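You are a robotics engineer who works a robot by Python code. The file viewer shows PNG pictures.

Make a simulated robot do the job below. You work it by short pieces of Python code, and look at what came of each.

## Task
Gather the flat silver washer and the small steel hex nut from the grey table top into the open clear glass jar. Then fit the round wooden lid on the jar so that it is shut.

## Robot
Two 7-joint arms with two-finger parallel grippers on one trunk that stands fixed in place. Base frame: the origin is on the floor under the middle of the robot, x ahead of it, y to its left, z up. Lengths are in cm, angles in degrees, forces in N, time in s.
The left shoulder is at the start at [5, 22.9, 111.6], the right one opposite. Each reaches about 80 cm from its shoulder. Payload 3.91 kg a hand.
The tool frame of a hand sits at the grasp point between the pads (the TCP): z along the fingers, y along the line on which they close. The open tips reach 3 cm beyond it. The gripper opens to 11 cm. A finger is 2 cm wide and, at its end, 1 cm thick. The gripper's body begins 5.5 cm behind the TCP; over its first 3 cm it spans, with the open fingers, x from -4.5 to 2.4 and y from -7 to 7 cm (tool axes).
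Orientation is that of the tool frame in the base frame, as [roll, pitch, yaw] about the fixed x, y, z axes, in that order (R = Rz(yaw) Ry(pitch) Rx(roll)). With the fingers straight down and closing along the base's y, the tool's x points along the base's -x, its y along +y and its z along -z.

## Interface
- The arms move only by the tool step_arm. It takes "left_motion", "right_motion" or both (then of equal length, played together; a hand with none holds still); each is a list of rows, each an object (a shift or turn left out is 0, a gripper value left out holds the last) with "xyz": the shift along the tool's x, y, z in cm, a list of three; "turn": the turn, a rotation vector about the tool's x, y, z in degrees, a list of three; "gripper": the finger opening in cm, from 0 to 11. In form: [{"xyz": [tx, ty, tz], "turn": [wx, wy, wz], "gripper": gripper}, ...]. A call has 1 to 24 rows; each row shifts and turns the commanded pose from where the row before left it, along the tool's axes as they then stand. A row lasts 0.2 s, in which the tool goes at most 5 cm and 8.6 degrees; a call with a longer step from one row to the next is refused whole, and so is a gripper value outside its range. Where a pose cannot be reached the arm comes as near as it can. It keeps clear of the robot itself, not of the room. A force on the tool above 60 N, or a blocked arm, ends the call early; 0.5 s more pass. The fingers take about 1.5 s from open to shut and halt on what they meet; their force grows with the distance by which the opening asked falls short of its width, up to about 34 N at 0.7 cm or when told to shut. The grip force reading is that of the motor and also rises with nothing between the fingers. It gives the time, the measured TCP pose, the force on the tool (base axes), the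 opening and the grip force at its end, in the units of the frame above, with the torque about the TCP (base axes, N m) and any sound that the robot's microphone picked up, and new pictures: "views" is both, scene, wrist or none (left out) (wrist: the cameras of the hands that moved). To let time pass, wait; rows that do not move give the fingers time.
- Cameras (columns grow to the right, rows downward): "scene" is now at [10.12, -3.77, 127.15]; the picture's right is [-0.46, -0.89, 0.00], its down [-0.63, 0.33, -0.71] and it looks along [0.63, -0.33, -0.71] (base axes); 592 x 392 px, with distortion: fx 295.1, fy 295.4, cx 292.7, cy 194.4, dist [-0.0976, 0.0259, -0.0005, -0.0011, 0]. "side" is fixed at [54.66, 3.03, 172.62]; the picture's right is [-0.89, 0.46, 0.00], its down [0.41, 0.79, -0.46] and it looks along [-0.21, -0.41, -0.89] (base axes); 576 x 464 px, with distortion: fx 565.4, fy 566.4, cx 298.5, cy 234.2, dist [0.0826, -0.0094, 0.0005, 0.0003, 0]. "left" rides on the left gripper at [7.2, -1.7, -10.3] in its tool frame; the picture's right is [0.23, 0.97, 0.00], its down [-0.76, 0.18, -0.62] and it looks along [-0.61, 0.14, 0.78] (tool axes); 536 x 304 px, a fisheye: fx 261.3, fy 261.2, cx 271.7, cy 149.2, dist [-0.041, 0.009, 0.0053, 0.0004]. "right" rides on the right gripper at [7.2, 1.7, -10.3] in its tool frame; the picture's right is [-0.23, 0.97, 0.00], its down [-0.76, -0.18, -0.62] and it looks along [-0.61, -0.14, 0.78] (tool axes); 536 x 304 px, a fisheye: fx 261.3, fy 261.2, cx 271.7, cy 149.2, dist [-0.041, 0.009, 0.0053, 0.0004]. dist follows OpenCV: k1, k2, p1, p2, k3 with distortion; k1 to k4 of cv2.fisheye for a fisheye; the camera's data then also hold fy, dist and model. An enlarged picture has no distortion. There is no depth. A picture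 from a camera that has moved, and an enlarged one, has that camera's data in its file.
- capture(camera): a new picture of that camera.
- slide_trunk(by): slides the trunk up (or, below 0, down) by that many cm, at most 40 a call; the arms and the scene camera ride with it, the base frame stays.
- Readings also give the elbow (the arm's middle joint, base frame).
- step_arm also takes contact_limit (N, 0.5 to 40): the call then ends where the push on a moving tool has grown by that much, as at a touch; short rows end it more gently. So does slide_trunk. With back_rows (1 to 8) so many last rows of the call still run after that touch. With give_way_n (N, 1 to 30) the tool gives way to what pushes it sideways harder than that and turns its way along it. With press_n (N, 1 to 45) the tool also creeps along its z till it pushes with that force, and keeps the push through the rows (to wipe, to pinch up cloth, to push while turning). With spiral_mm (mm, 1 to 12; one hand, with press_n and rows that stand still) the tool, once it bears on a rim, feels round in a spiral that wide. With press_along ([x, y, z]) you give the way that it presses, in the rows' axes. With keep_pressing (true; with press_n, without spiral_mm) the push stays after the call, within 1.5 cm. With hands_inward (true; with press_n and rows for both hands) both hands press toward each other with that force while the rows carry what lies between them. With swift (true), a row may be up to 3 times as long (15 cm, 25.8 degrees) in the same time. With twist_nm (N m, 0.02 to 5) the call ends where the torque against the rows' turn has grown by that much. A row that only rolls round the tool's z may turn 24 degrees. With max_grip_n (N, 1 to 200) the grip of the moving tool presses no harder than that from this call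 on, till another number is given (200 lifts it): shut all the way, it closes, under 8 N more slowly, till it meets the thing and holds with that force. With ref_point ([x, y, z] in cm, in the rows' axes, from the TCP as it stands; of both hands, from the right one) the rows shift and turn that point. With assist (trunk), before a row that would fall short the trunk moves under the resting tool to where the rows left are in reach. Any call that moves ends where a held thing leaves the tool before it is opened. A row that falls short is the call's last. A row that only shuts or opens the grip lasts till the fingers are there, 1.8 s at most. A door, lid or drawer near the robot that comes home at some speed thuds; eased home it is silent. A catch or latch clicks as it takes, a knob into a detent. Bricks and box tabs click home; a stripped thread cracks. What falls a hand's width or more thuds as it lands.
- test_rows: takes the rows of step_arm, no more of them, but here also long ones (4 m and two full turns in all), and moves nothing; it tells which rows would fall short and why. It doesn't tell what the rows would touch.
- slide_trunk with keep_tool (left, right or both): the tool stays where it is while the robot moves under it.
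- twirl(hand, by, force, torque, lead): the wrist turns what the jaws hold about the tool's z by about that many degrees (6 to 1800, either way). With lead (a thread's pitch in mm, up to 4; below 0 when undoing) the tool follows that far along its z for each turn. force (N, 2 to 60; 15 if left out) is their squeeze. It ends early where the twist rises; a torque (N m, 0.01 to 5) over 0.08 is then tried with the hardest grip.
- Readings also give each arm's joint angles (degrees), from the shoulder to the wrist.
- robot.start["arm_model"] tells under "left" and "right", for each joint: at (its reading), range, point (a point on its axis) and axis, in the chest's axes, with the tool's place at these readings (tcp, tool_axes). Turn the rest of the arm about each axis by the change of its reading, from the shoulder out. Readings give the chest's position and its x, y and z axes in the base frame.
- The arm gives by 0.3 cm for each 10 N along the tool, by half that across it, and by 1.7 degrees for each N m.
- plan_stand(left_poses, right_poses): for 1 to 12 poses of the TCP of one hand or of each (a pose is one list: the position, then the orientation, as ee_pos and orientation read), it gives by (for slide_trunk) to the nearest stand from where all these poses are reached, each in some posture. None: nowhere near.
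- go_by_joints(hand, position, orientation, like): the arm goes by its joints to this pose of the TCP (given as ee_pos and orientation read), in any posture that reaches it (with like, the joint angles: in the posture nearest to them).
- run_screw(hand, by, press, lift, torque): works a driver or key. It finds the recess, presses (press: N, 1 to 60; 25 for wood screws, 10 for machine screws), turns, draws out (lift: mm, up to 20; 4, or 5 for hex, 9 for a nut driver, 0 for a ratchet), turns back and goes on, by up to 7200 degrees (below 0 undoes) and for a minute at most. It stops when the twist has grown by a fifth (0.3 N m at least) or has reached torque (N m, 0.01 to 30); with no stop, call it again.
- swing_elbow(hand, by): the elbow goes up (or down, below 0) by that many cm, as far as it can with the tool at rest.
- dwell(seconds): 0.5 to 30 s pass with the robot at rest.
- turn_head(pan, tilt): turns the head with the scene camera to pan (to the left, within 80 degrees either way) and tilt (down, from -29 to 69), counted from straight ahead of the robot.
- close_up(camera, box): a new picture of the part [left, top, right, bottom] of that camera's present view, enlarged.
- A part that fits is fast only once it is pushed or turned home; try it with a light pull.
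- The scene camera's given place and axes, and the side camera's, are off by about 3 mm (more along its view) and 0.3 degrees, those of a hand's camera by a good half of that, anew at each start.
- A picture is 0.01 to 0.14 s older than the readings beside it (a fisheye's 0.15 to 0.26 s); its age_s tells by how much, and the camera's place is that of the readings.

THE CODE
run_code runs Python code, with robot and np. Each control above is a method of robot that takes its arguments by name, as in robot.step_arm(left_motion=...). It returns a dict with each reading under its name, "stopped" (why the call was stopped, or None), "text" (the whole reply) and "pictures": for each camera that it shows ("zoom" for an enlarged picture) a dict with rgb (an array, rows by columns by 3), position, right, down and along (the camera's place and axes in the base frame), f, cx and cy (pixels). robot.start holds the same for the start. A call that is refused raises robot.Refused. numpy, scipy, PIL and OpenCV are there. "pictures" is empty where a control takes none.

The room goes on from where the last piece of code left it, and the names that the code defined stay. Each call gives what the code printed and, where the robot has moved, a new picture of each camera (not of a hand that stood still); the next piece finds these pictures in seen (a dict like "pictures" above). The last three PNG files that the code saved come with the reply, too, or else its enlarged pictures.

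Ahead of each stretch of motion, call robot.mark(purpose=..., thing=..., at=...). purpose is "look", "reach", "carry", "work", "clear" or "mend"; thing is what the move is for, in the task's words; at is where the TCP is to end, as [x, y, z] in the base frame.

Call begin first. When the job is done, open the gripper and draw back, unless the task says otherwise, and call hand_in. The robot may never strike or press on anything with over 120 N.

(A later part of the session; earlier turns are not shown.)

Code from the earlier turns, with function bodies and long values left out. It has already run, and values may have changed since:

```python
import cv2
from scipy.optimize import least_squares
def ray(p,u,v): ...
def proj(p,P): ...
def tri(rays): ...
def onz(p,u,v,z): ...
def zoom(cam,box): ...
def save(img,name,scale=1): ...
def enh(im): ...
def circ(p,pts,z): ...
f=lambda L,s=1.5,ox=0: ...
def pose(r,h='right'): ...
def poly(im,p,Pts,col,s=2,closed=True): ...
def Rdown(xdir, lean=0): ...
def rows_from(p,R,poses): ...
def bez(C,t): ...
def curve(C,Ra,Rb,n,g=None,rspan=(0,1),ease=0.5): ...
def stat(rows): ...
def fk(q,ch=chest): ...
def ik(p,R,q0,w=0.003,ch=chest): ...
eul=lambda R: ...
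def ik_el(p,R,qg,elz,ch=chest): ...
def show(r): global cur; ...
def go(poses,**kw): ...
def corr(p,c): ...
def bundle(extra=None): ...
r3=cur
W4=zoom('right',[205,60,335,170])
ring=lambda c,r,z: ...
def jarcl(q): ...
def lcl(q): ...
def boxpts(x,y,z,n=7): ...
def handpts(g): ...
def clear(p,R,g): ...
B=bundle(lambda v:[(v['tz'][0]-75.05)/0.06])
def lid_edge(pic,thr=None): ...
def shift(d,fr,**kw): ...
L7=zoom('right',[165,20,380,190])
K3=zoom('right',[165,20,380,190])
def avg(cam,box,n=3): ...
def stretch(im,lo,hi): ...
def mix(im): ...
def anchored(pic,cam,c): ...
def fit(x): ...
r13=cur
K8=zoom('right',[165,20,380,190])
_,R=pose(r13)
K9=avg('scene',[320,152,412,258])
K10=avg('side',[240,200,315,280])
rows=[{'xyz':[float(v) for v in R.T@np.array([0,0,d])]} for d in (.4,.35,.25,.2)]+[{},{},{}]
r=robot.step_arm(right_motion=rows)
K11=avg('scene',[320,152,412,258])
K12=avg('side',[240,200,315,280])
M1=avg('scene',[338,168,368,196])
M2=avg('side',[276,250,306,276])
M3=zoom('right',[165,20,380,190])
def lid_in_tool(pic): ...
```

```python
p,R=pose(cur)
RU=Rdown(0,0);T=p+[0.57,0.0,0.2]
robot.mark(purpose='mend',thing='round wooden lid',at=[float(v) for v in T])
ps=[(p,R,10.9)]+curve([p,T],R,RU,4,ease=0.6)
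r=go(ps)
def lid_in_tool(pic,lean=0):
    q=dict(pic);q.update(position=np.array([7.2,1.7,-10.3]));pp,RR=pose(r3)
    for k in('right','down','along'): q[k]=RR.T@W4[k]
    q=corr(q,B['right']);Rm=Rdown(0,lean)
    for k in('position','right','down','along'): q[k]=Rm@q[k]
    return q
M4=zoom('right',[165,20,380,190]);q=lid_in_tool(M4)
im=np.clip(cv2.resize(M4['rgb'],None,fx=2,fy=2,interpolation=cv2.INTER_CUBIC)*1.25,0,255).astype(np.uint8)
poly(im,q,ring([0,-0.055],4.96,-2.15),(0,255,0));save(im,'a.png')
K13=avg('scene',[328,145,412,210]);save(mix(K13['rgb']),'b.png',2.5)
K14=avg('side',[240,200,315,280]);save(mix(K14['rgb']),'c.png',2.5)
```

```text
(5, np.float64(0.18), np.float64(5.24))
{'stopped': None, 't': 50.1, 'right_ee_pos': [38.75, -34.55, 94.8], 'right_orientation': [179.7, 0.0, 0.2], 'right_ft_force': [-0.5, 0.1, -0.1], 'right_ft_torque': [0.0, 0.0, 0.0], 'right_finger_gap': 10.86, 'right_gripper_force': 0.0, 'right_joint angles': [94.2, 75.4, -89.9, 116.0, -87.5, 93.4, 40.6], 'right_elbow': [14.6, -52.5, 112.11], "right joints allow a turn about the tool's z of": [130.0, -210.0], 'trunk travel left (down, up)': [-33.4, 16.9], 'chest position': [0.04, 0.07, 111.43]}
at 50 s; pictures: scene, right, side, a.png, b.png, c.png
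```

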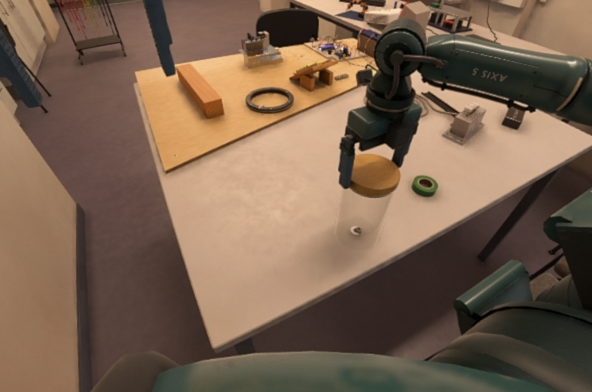

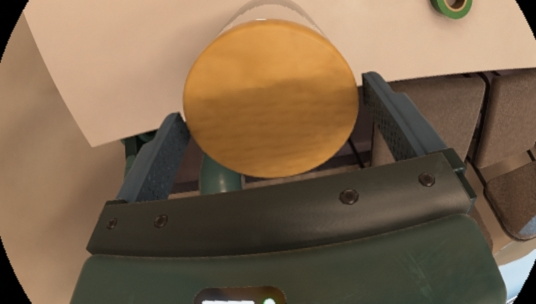

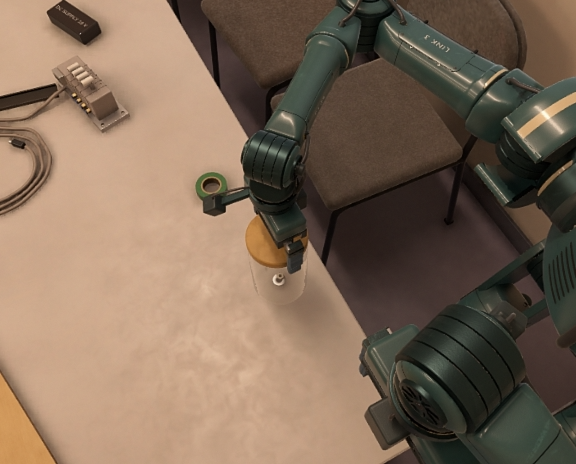

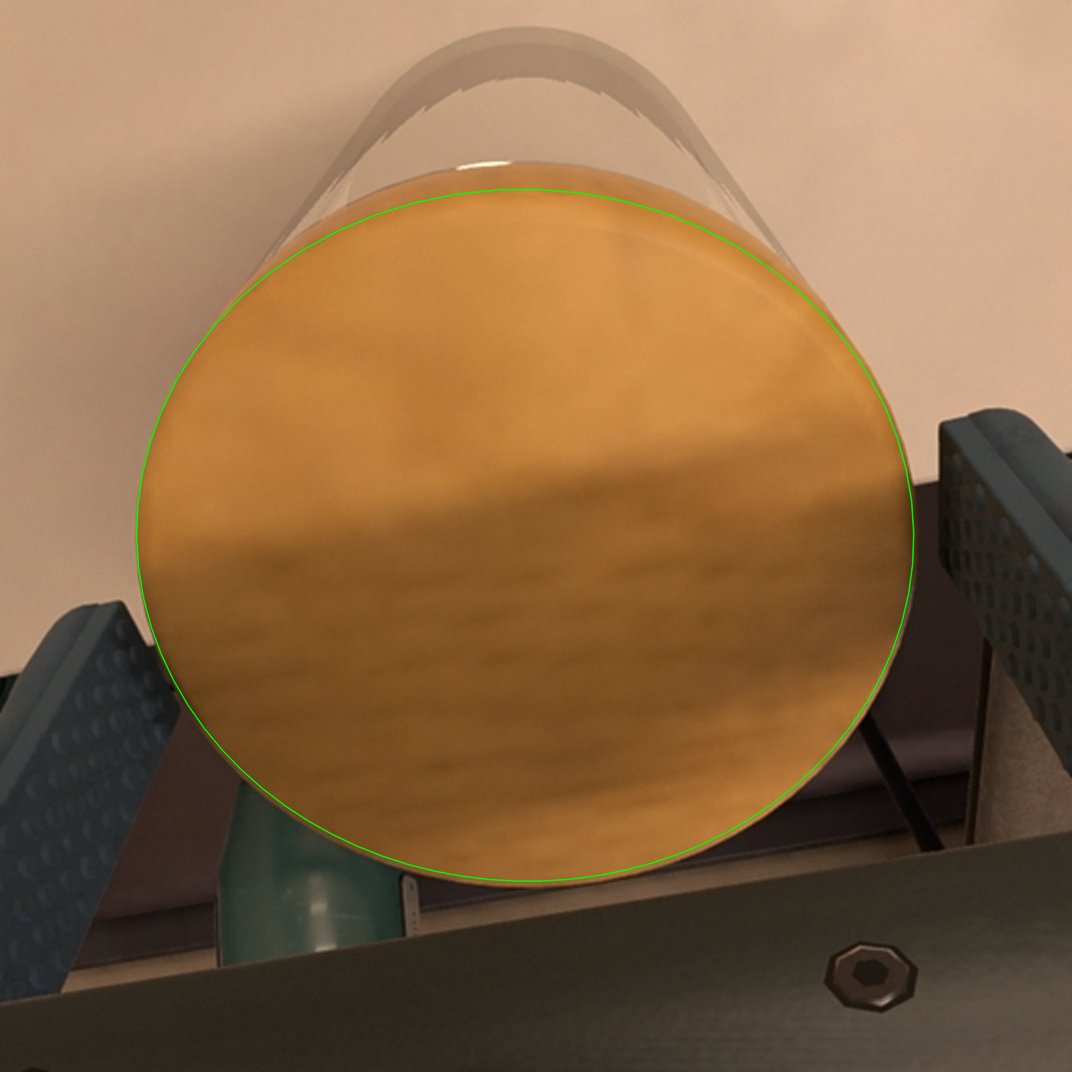

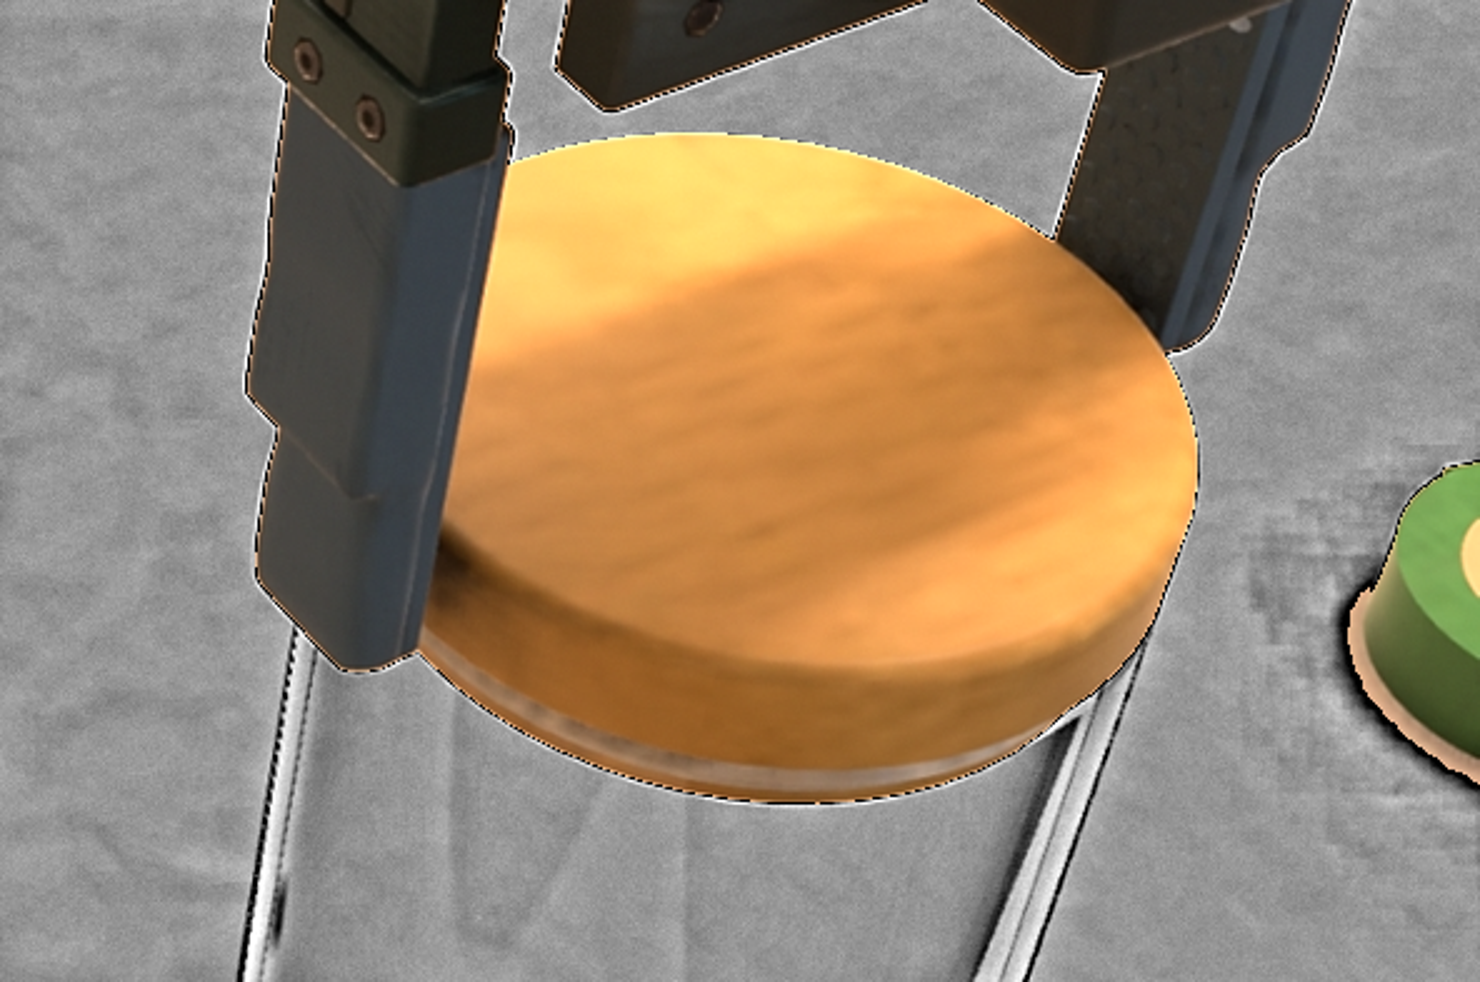

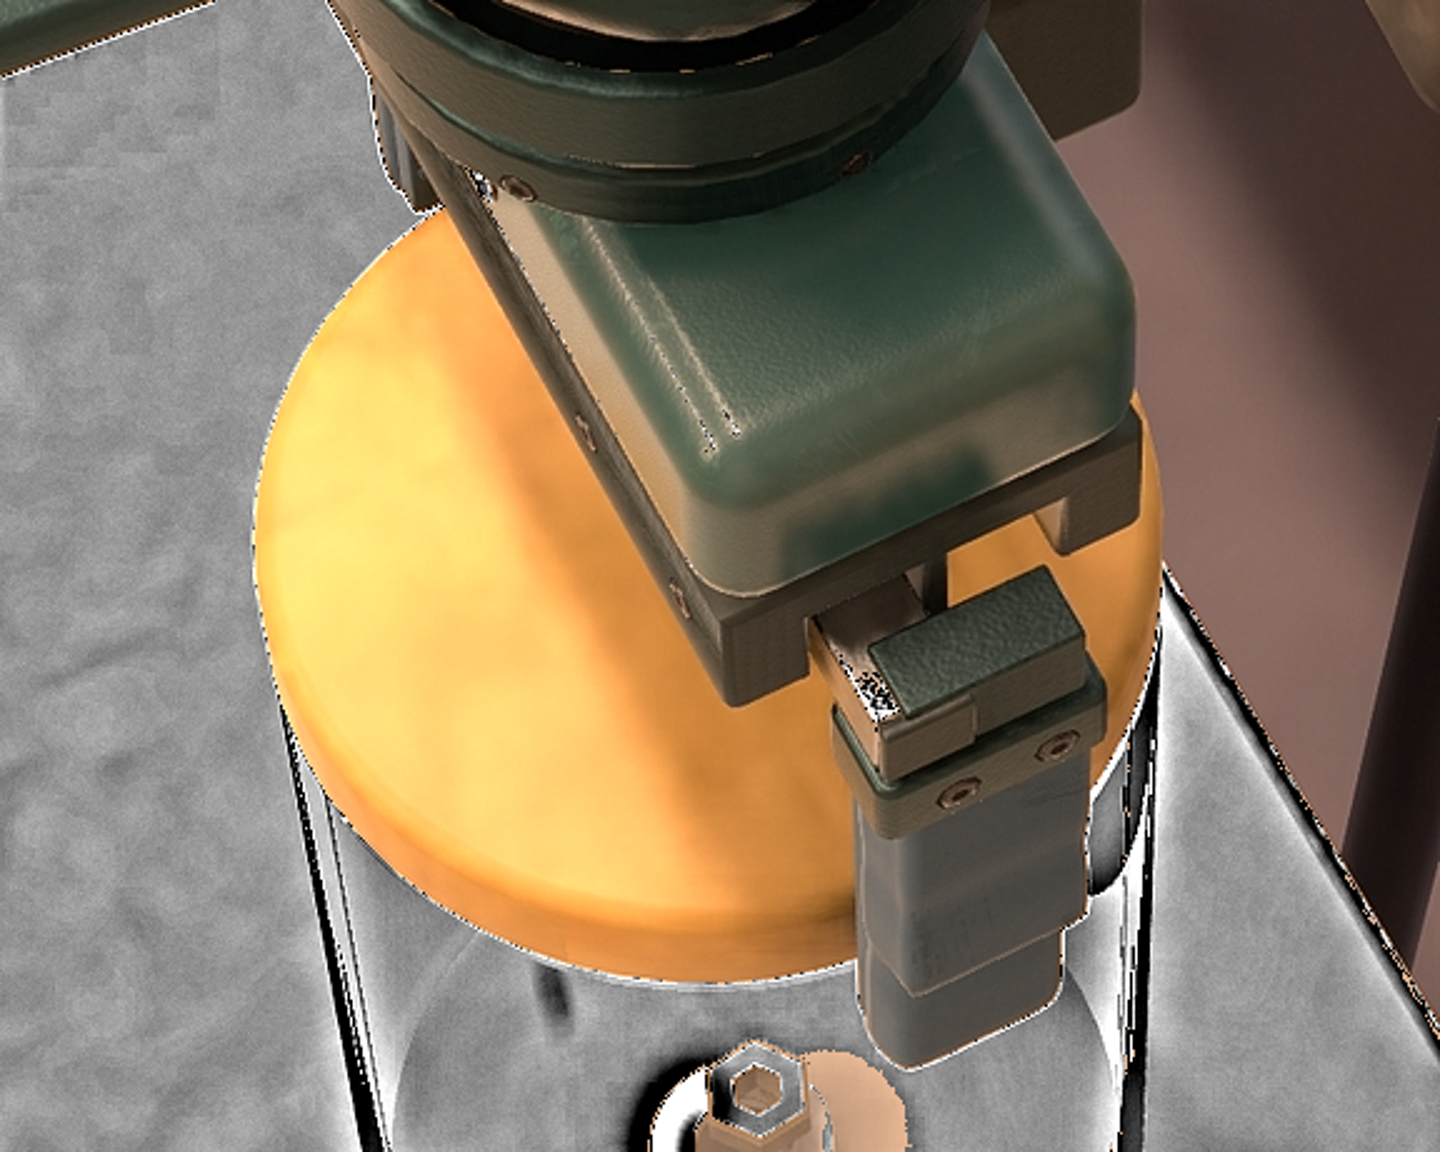

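```python
p,R=pose(cur)
robot.mark(purpose='mend',thing='round wooden lid',at=[38.75,-34.55,97.3])
rows=[{'gripper':0}]+[{'xyz':[0,0,-d]} for d in (.3,.6,.7,.6,.3)]
r=robot.step_arm(right_motion=rows);show(r);r15=cur
K15=avg('scene',[328,145,412,210]);save(mix(K15['rgb']),'a.png',2.5)
K16=avg('side',[240,200,315,280]);save(mix(K16['rgb']),'b.png',2.5)
M5=zoom('right',[165,20,380,190]);save(np.clip(M5['rgb']*1.25,0,255),'c.png',2)
```

```text
{'stopped': None, 't': 51.9, 'right_ee_pos': [38.72, -34.47, 97.37], 'right_orientation': [179.7, 0.0, 0.2], 'right_ft_force': [-0.2, 0.1, -0.4], 'right_ft_torque': [0.03, 0.01, 0.01], 'right_finger_gap': 9.87, 'right_gripper_force': 33.5, 'right_joint angles': [96.3, 75.1, -87.7, 115.4, -85.1, 97.0, 40.6], 'right_elbow': [15.07, -52.11, 112.54], "right joints allow a turn about the tool's z of": [130.0, -210.0], 'trunk travel left (down, up)': [-33.4, 16.9], 'chest position': [0.05, 0.07, 111.43]}
at 52 s; pictures: scene, right, side, a.png, b.png, c.png
```

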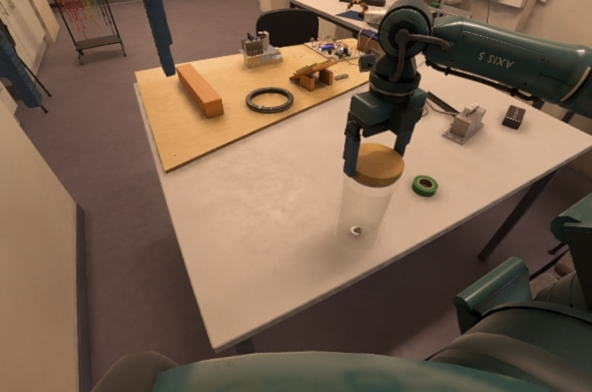

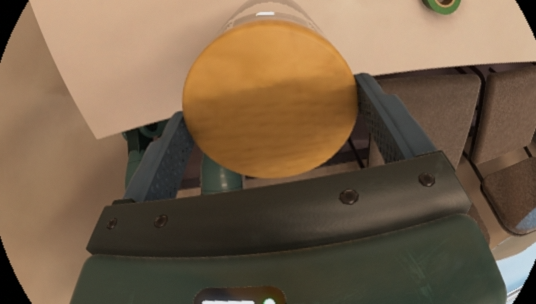

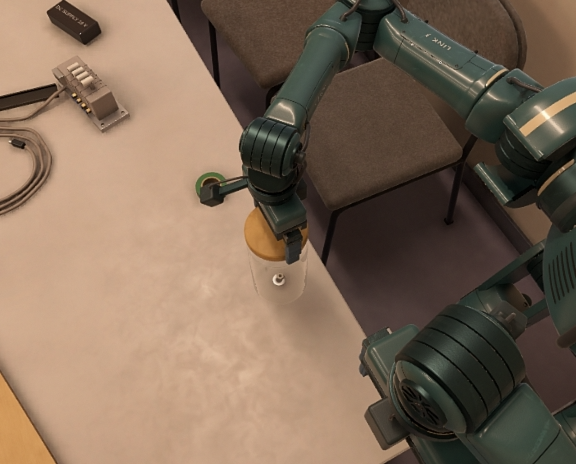

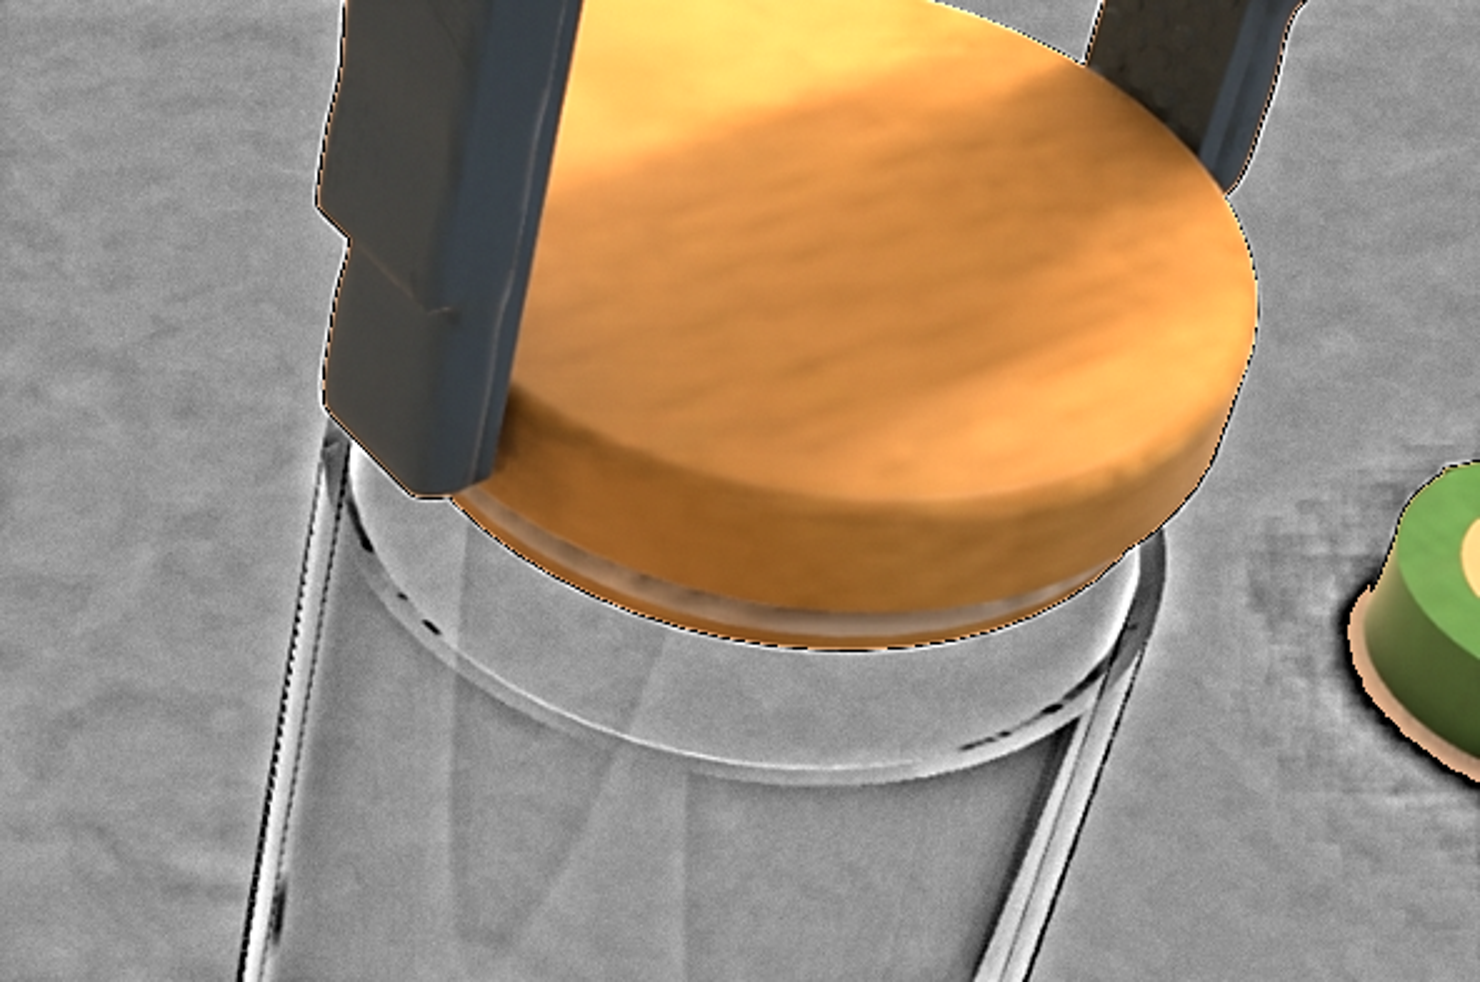

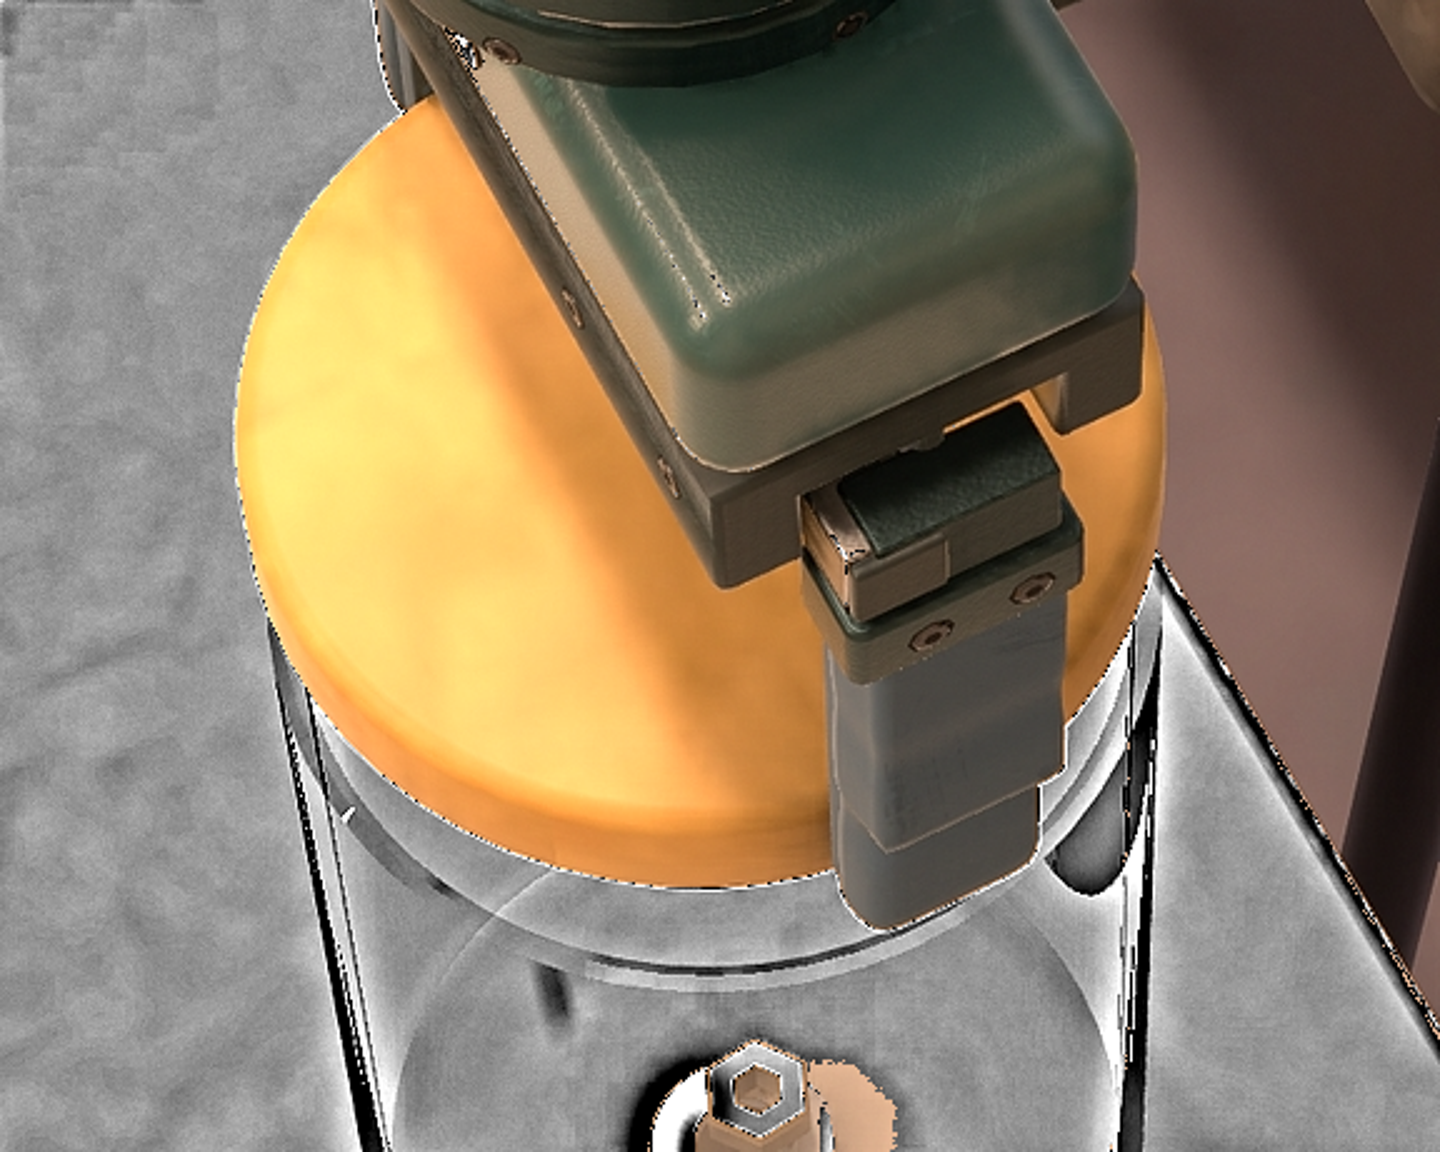

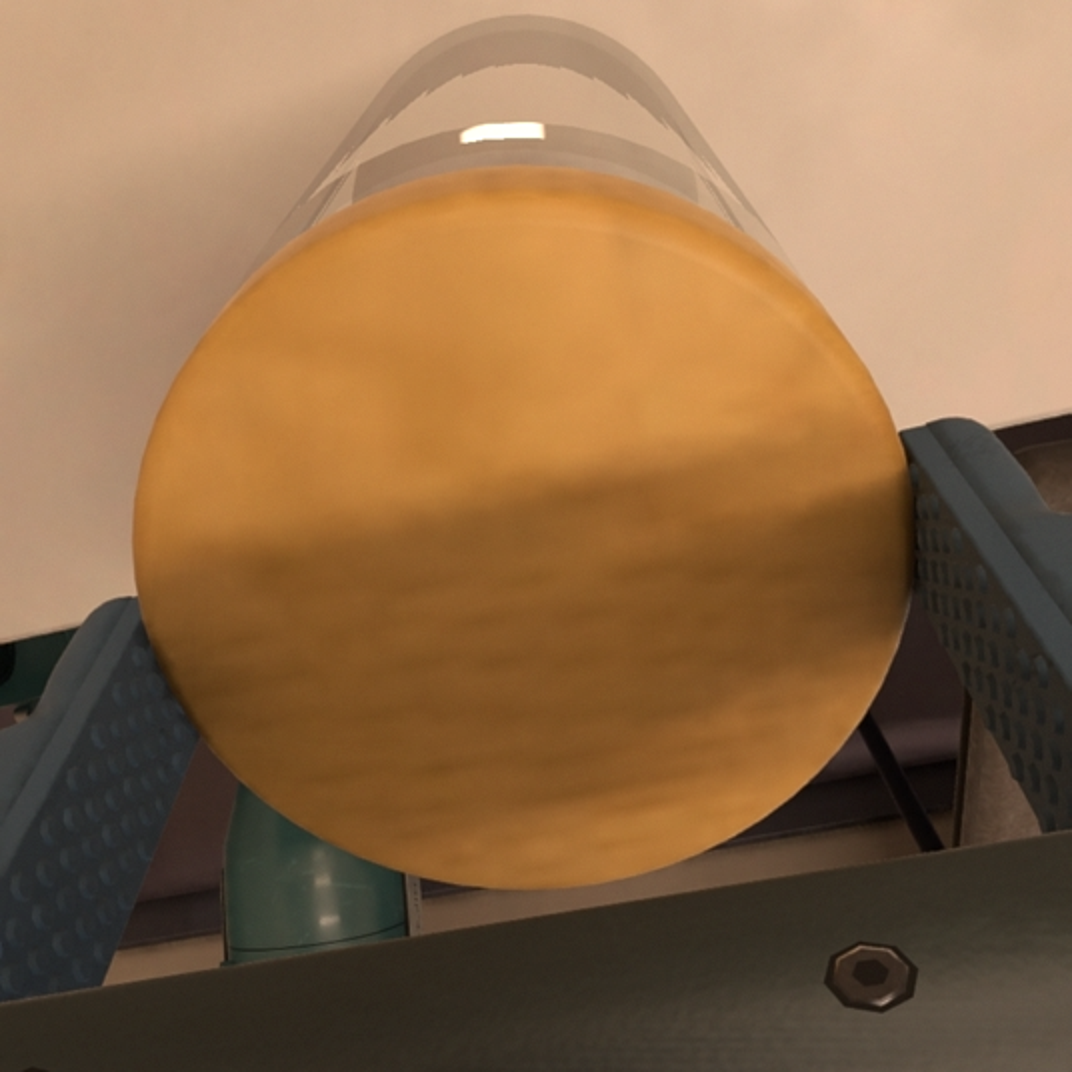

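```python
robot.mark(purpose='mend',thing='round wooden lid',at=[38.75,-34.55,94.6])
rows=[{'xyz':[0,0,d],'turn':[t,0,0]} for d,t in ((.4,.1),(.5,.1),(.5,0),(.5,0),(.35,0),(.22,0))]
r=robot.step_arm(right_motion=rows,contact_limit=6);show(r);r16=cur
if cur['right_ee_pos'][2]<95.15:
    robot.mark(purpose='work',thing='round wooden lid',at=[38.75,-34.55,94.6])
    r=robot.step_arm(right_motion=[{} for _ in range(10)],press_n=35);show(r);r17=cur
K17=avg('scene',[328,145,412,210]);save(mix(K17['rgb']),'a.png',2.5)
K18=avg('side',[240,200,315,280]);save(mix(K18['rgb']),'b.png',2.5)
M6=zoom('right',[165,20,380,190]);save(np.clip(M6['rgb']*1.25,0,255),'c.png',2)
```

```text
{'stopped': None, 't': 53.4, 'right_ee_pos': [38.71, -34.58, 94.91], 'right_orientation': [-179.9, -0.2, 0.0], 'right_ft_force': [-0.1, 1.1, 1.3], 'right_ft_torque': [-0.03, 0.06, 0.01], 'right_finger_gap': 9.87, 'right_gripper_force': 33.8, 'right_joint angles': [93.3, 75.7, -88.9, 116.0, -87.4, 93.2, 40.3], 'right_elbow': [14.35, -52.47, 111.74], "right joints allow a turn about the tool's z of": [130.0, -210.0], 'trunk travel left (down, up)': [-33.4, 16.9], 'chest position': [0.03, 0.07, 111.43]}
{'stopped': None, 't': 55.7, 'right_ee_pos': [38.77, -34.44, 94.41], 'right_orientation': [179.8, -1.2, 0.0], 'right_ft_force': [-2.0, -5.0, 33.9], 'right_mean force': [-3.34, -2.94, 26.92], 'right_ft_torque': [-0.09, 0.26, -0.01], 'right_finger_gap': 9.87, 'right_gripper_force': 33.8, 'right_joint angles': [92.2, 75.8, -88.9, 116.2, -88.8, 92.0, 40.3], 'right_elbow': [14.45, -52.47, 111.92], "right joints allow a turn about the tool's z of": [130.0, -210.0], 'trunk travel left (down, up)': [-33.4, 16.9], 'chest position': [-0.2, 0.12, 111.47], 'heard': 'snap'}
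at 56 s; pictures: scene, right, side, a.png, b.png, c.png
```

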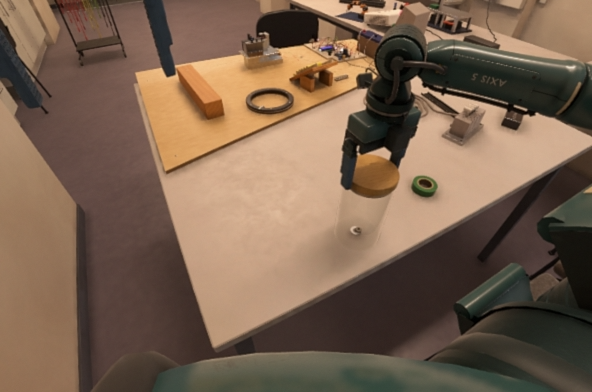

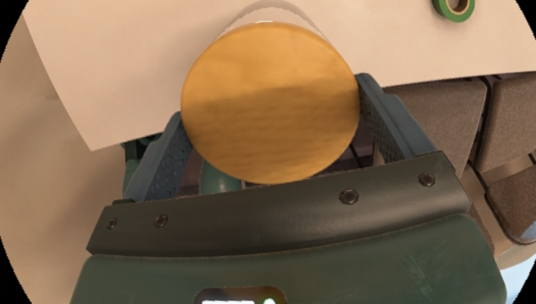

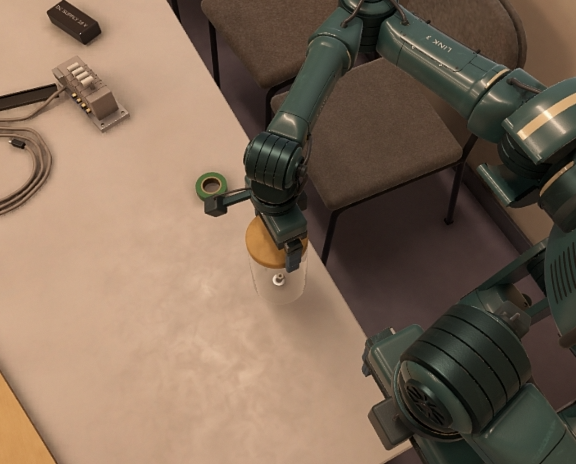

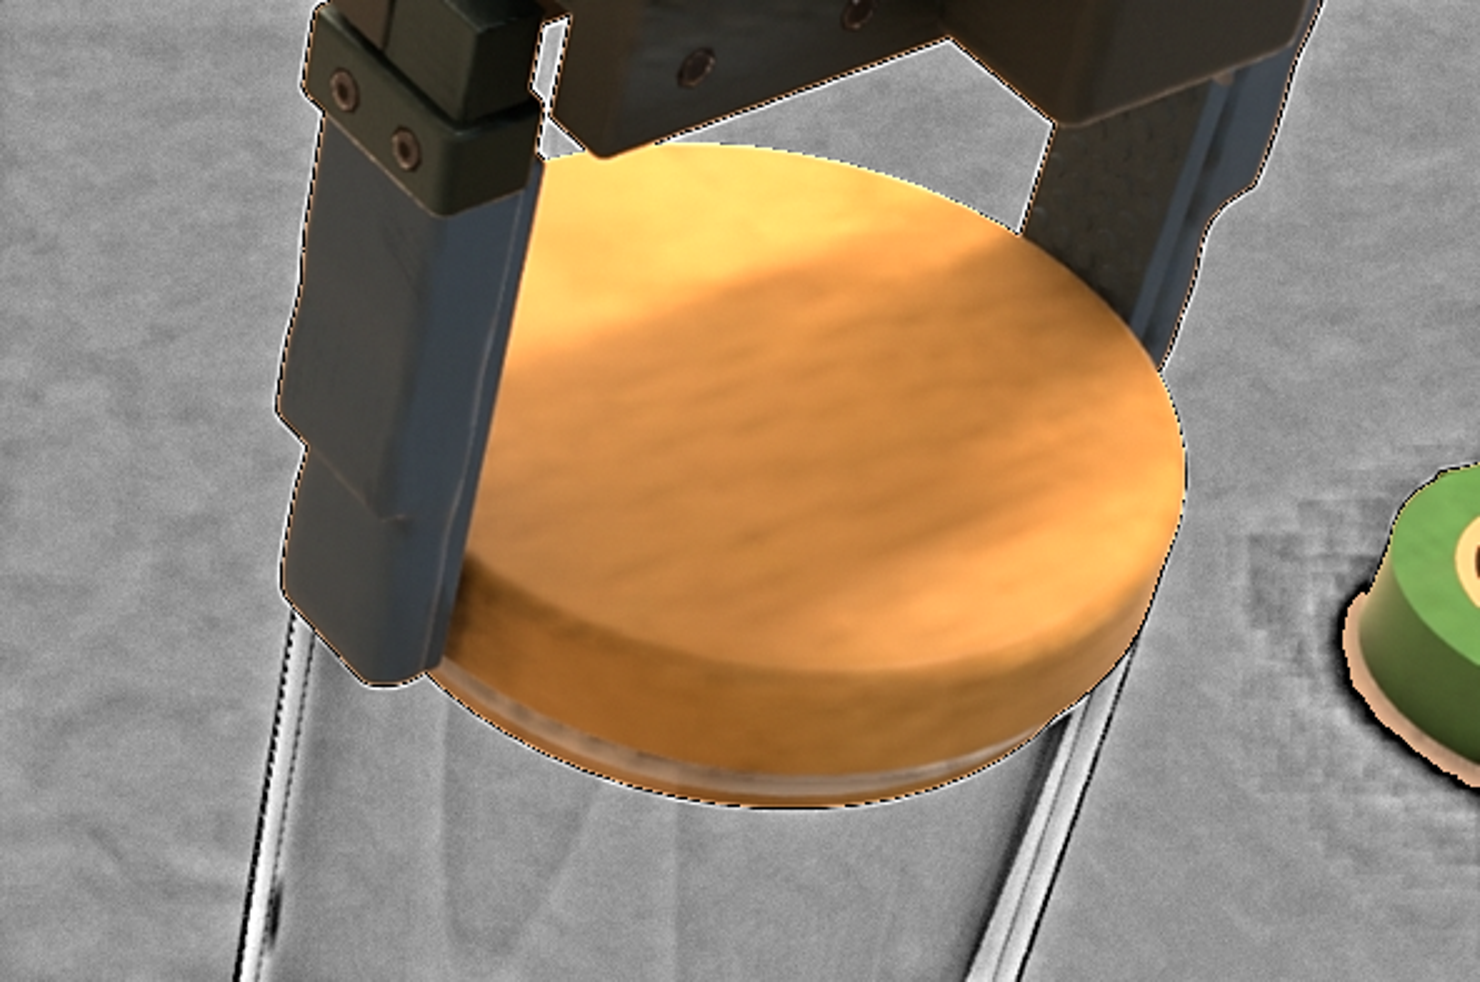

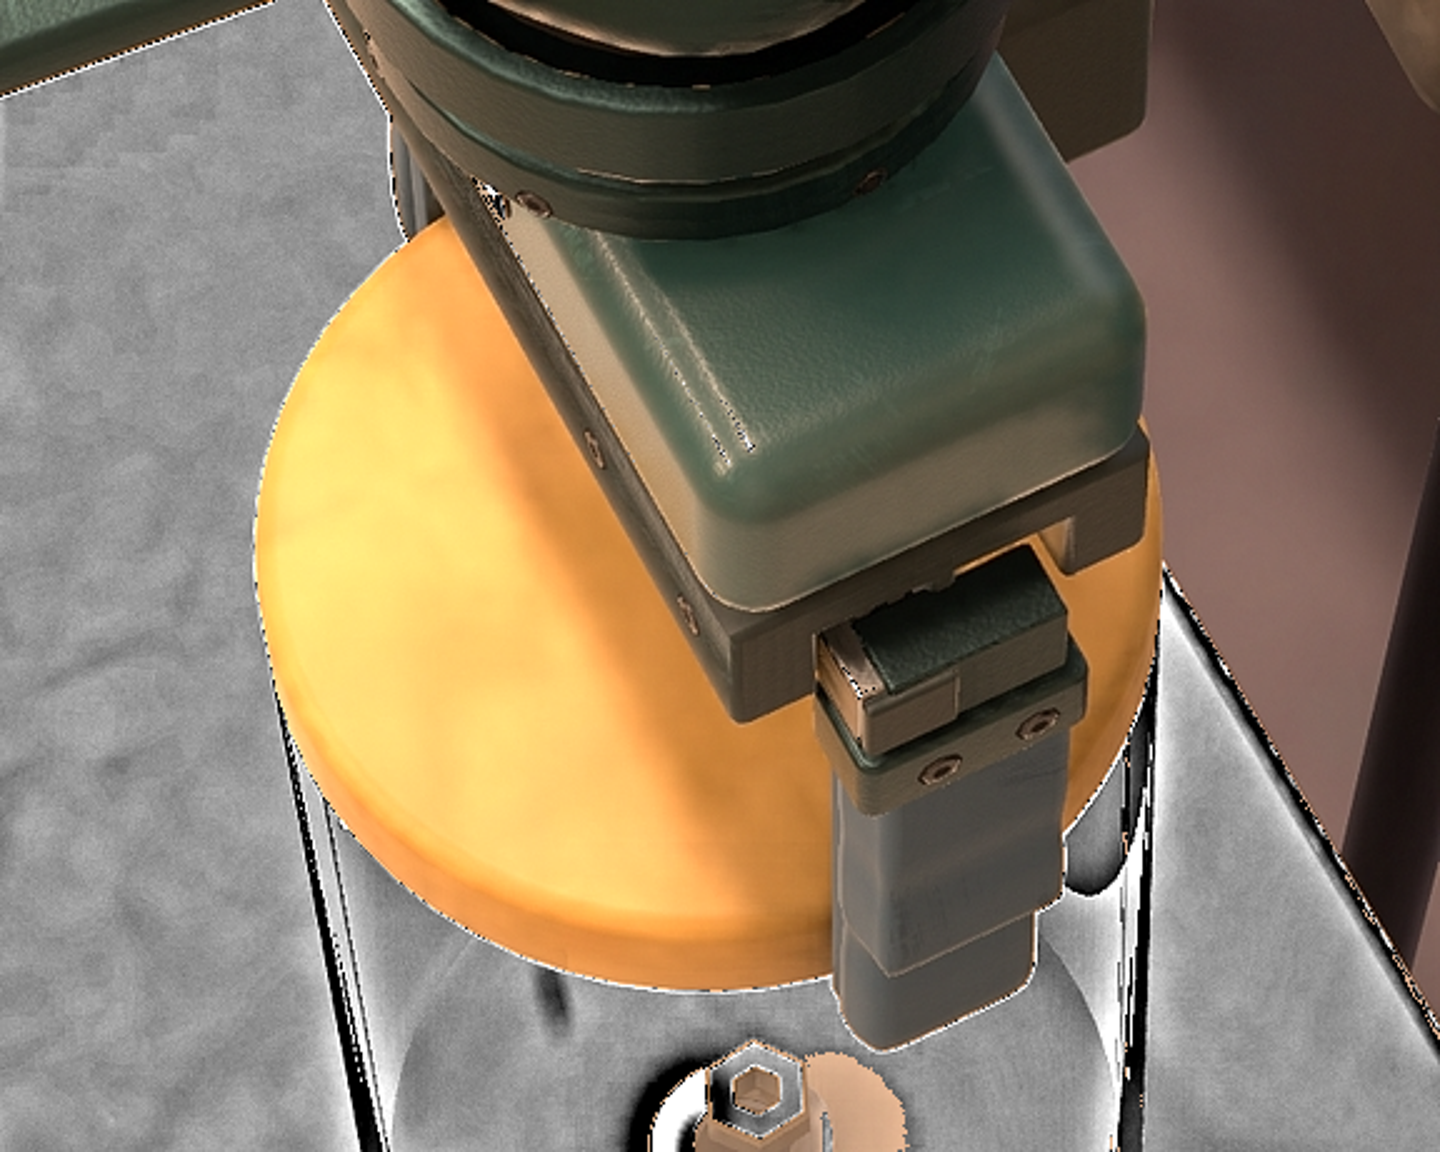

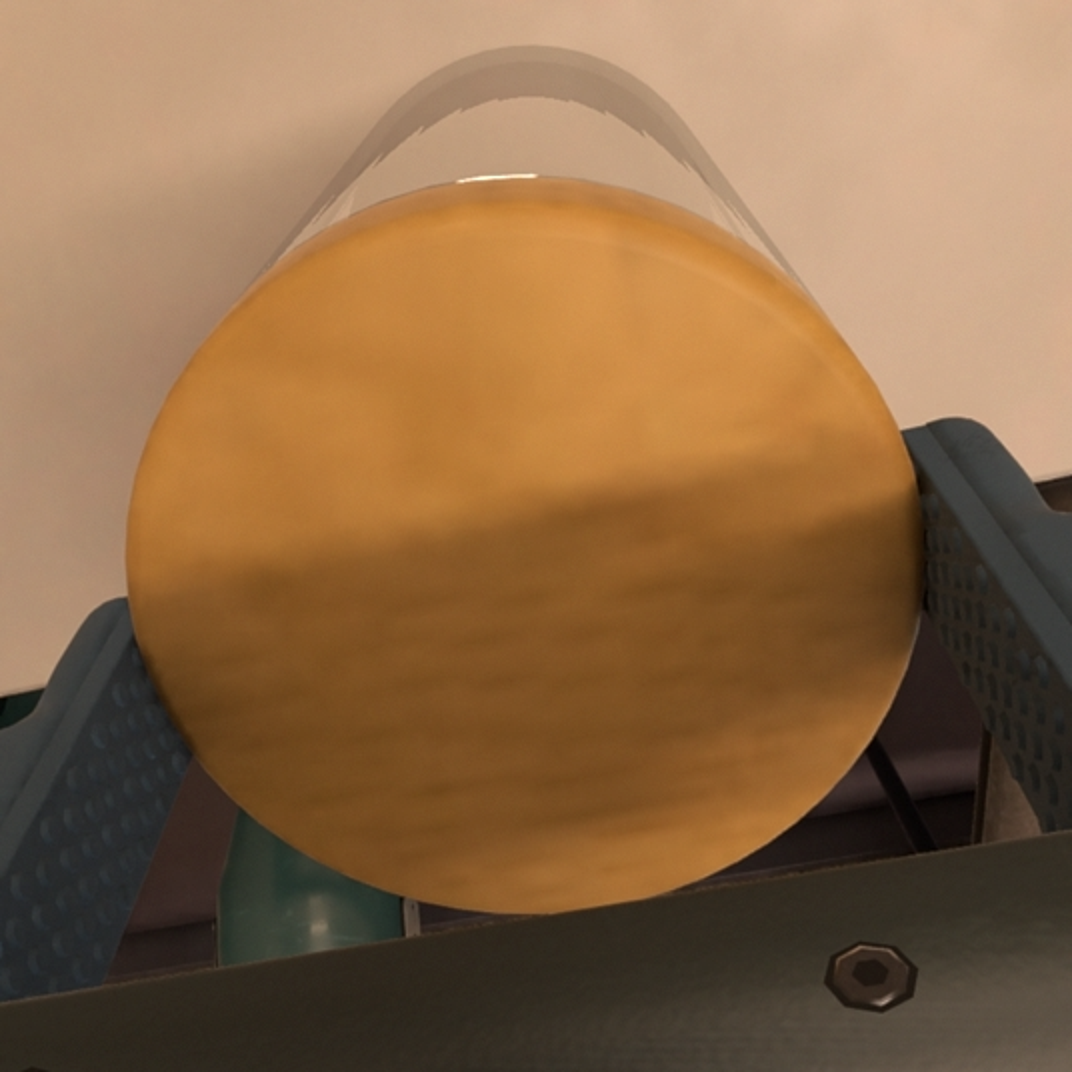

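```python
robot.mark(purpose='work',thing='round wooden lid',at=[38.75,-34.55,94.6])
rows=[{'xyz':[0,0,-d]} for d in (.4,.35,.3,.2,.15)]+[{},{},{}]
r=robot.step_arm(right_motion=rows);show(r)
K19=avg('side',[240,200,315,280]);save(mix(K19['rgb']),'b.png',2.5)
```

```text
{'stopped': None, 't': 57.4, 'right_ee_pos': [38.79, -34.45, 94.42], 'right_orientation': [180.0, -0.5, 0.1], 'right_ft_force': [1.2, -0.8, 1.7], 'right_mean force': [0.67, -0.78, 3.09], 'right_ft_torque': [-0.12, -0.1, 0.04], 'right_finger_gap': 9.87, 'right_gripper_force': 34.5, 'right_joint angles': [92.1, 75.7, -88.5, 116.2, -88.3, 92.6, 40.4], 'right_elbow': [14.83, -52.55, 111.65], "right joints allow a turn about the tool's z of": [130.0, -210.0], 'trunk travel left (down, up)': [-33.4, 16.9], 'chest position': [-0.04, -0.11, 111.42], 'heard': 'pop'}
at 57 s; pictures: scene, side, b.png
```

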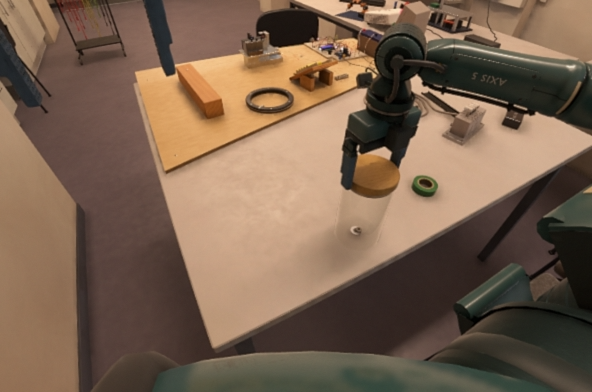

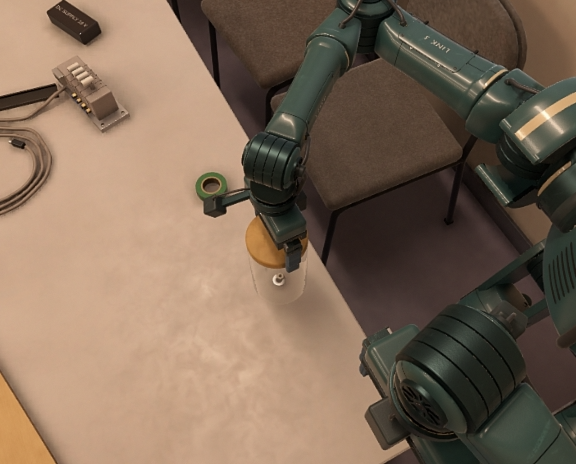

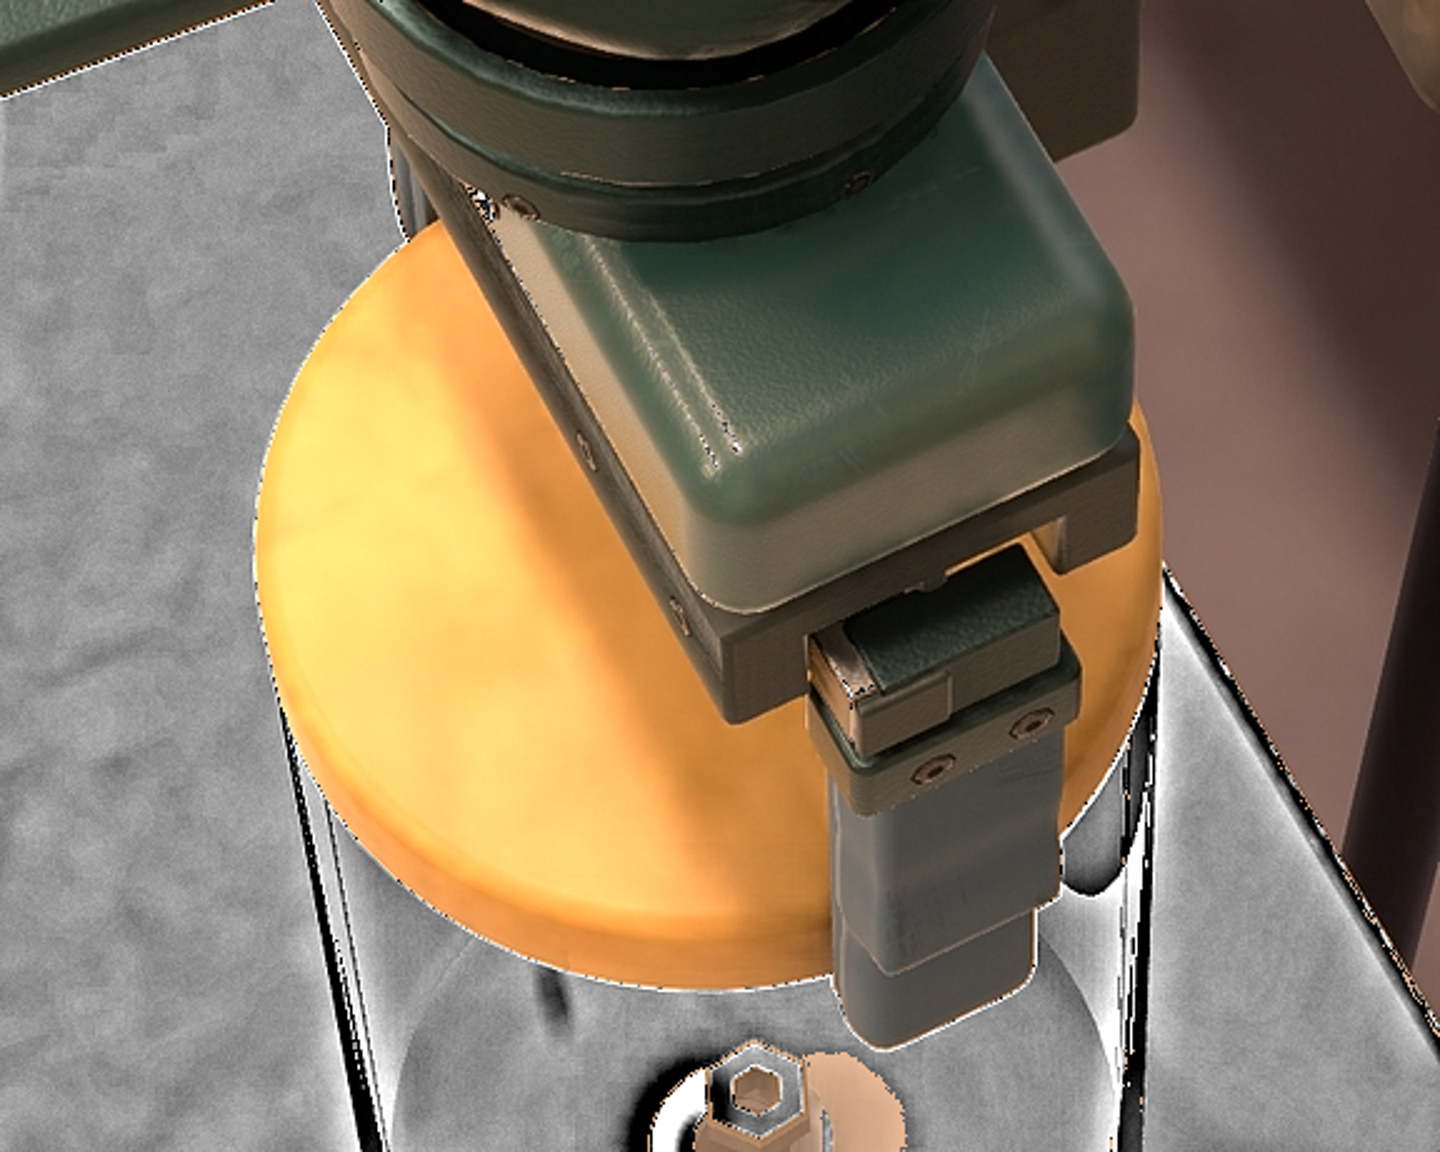

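```python
robot.mark(purpose='mend',thing='round wooden lid',at=[38.75,-34.55,94.55])
rows=[{'xyz':[0,0,-d]} for d in (.35,.65,.7,.55,.25)]+[{}]+[{'xyz':[0,0,d]} for d in (.3,.55,.55,.4,.28,.15)]
r=robot.step_arm(right_motion=rows);show(r)
assert r['stopped'] is None and abs(r['right_ft_force'][2])<5
robot.mark(purpose='mend',thing='round wooden lid',at=[38.75,-34.55,96.3])
rows=[{'gripper':10.8}]+[{'xyz':[0,0,-d]} for d in (.6,.8,.5,.2)]+[{'gripper':4.0}]
r=robot.step_arm(right_motion=rows);show(r)
K20=avg('scene',[328,145,412,210]);save(mix(K20['rgb']),'a.png',2.5)
K21=avg('side',[240,200,315,280]);save(mix(K21['rgb']),'b.png',2.5)
```

```text
{'stopped': None, 't': 60.1, 'right_ee_pos': [38.82, -34.44, 94.65], 'right_orientation': [-179.7, -0.4, 0.1], 'right_ft_force': [0.0, 0.2, 3.0], 'right_ft_torque': [-0.04, -0.07, 0.01], 'right_finger_gap': 9.87, 'right_gripper_force': 33.3, 'right_joint angles': [91.4, 75.7, -87.6, 116.0, -88.1, 92.8, 40.3], 'right_elbow': [14.56, -52.38, 111.61], "right joints allow a turn about the tool's z of": [130.0, -210.0], 'trunk travel left (down, up)': [-33.4, 16.9], 'chest position': [-0.05, -0.11, 111.43]}
{'stopped': None, 't': 62.7, 'right_ee_pos': [38.83, -34.54, 96.44], 'right_orientation': [-180.0, -0.2, 0.2], 'right_ft_force': [0.4, -0.3, -0.1], 'right_ft_torque': [0.0, 0.04, -0.01], 'right_finger_gap': 4.06, 'right_gripper_force': 0.0, 'right_joint angles': [93.2, 75.3, -85.8, 115.5, -86.1, 96.2, 40.4], 'right_elbow': [14.79, -52.38, 112.2], "right joints allow a turn about the tool's z of": [130.0, -210.0], 'trunk travel left (down, up)': [-33.4, 16.9], 'chest position': [-0.03, -0.12, 111.42]}
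at 63 s; pictures: scene, right, side, a.png, b.png
```

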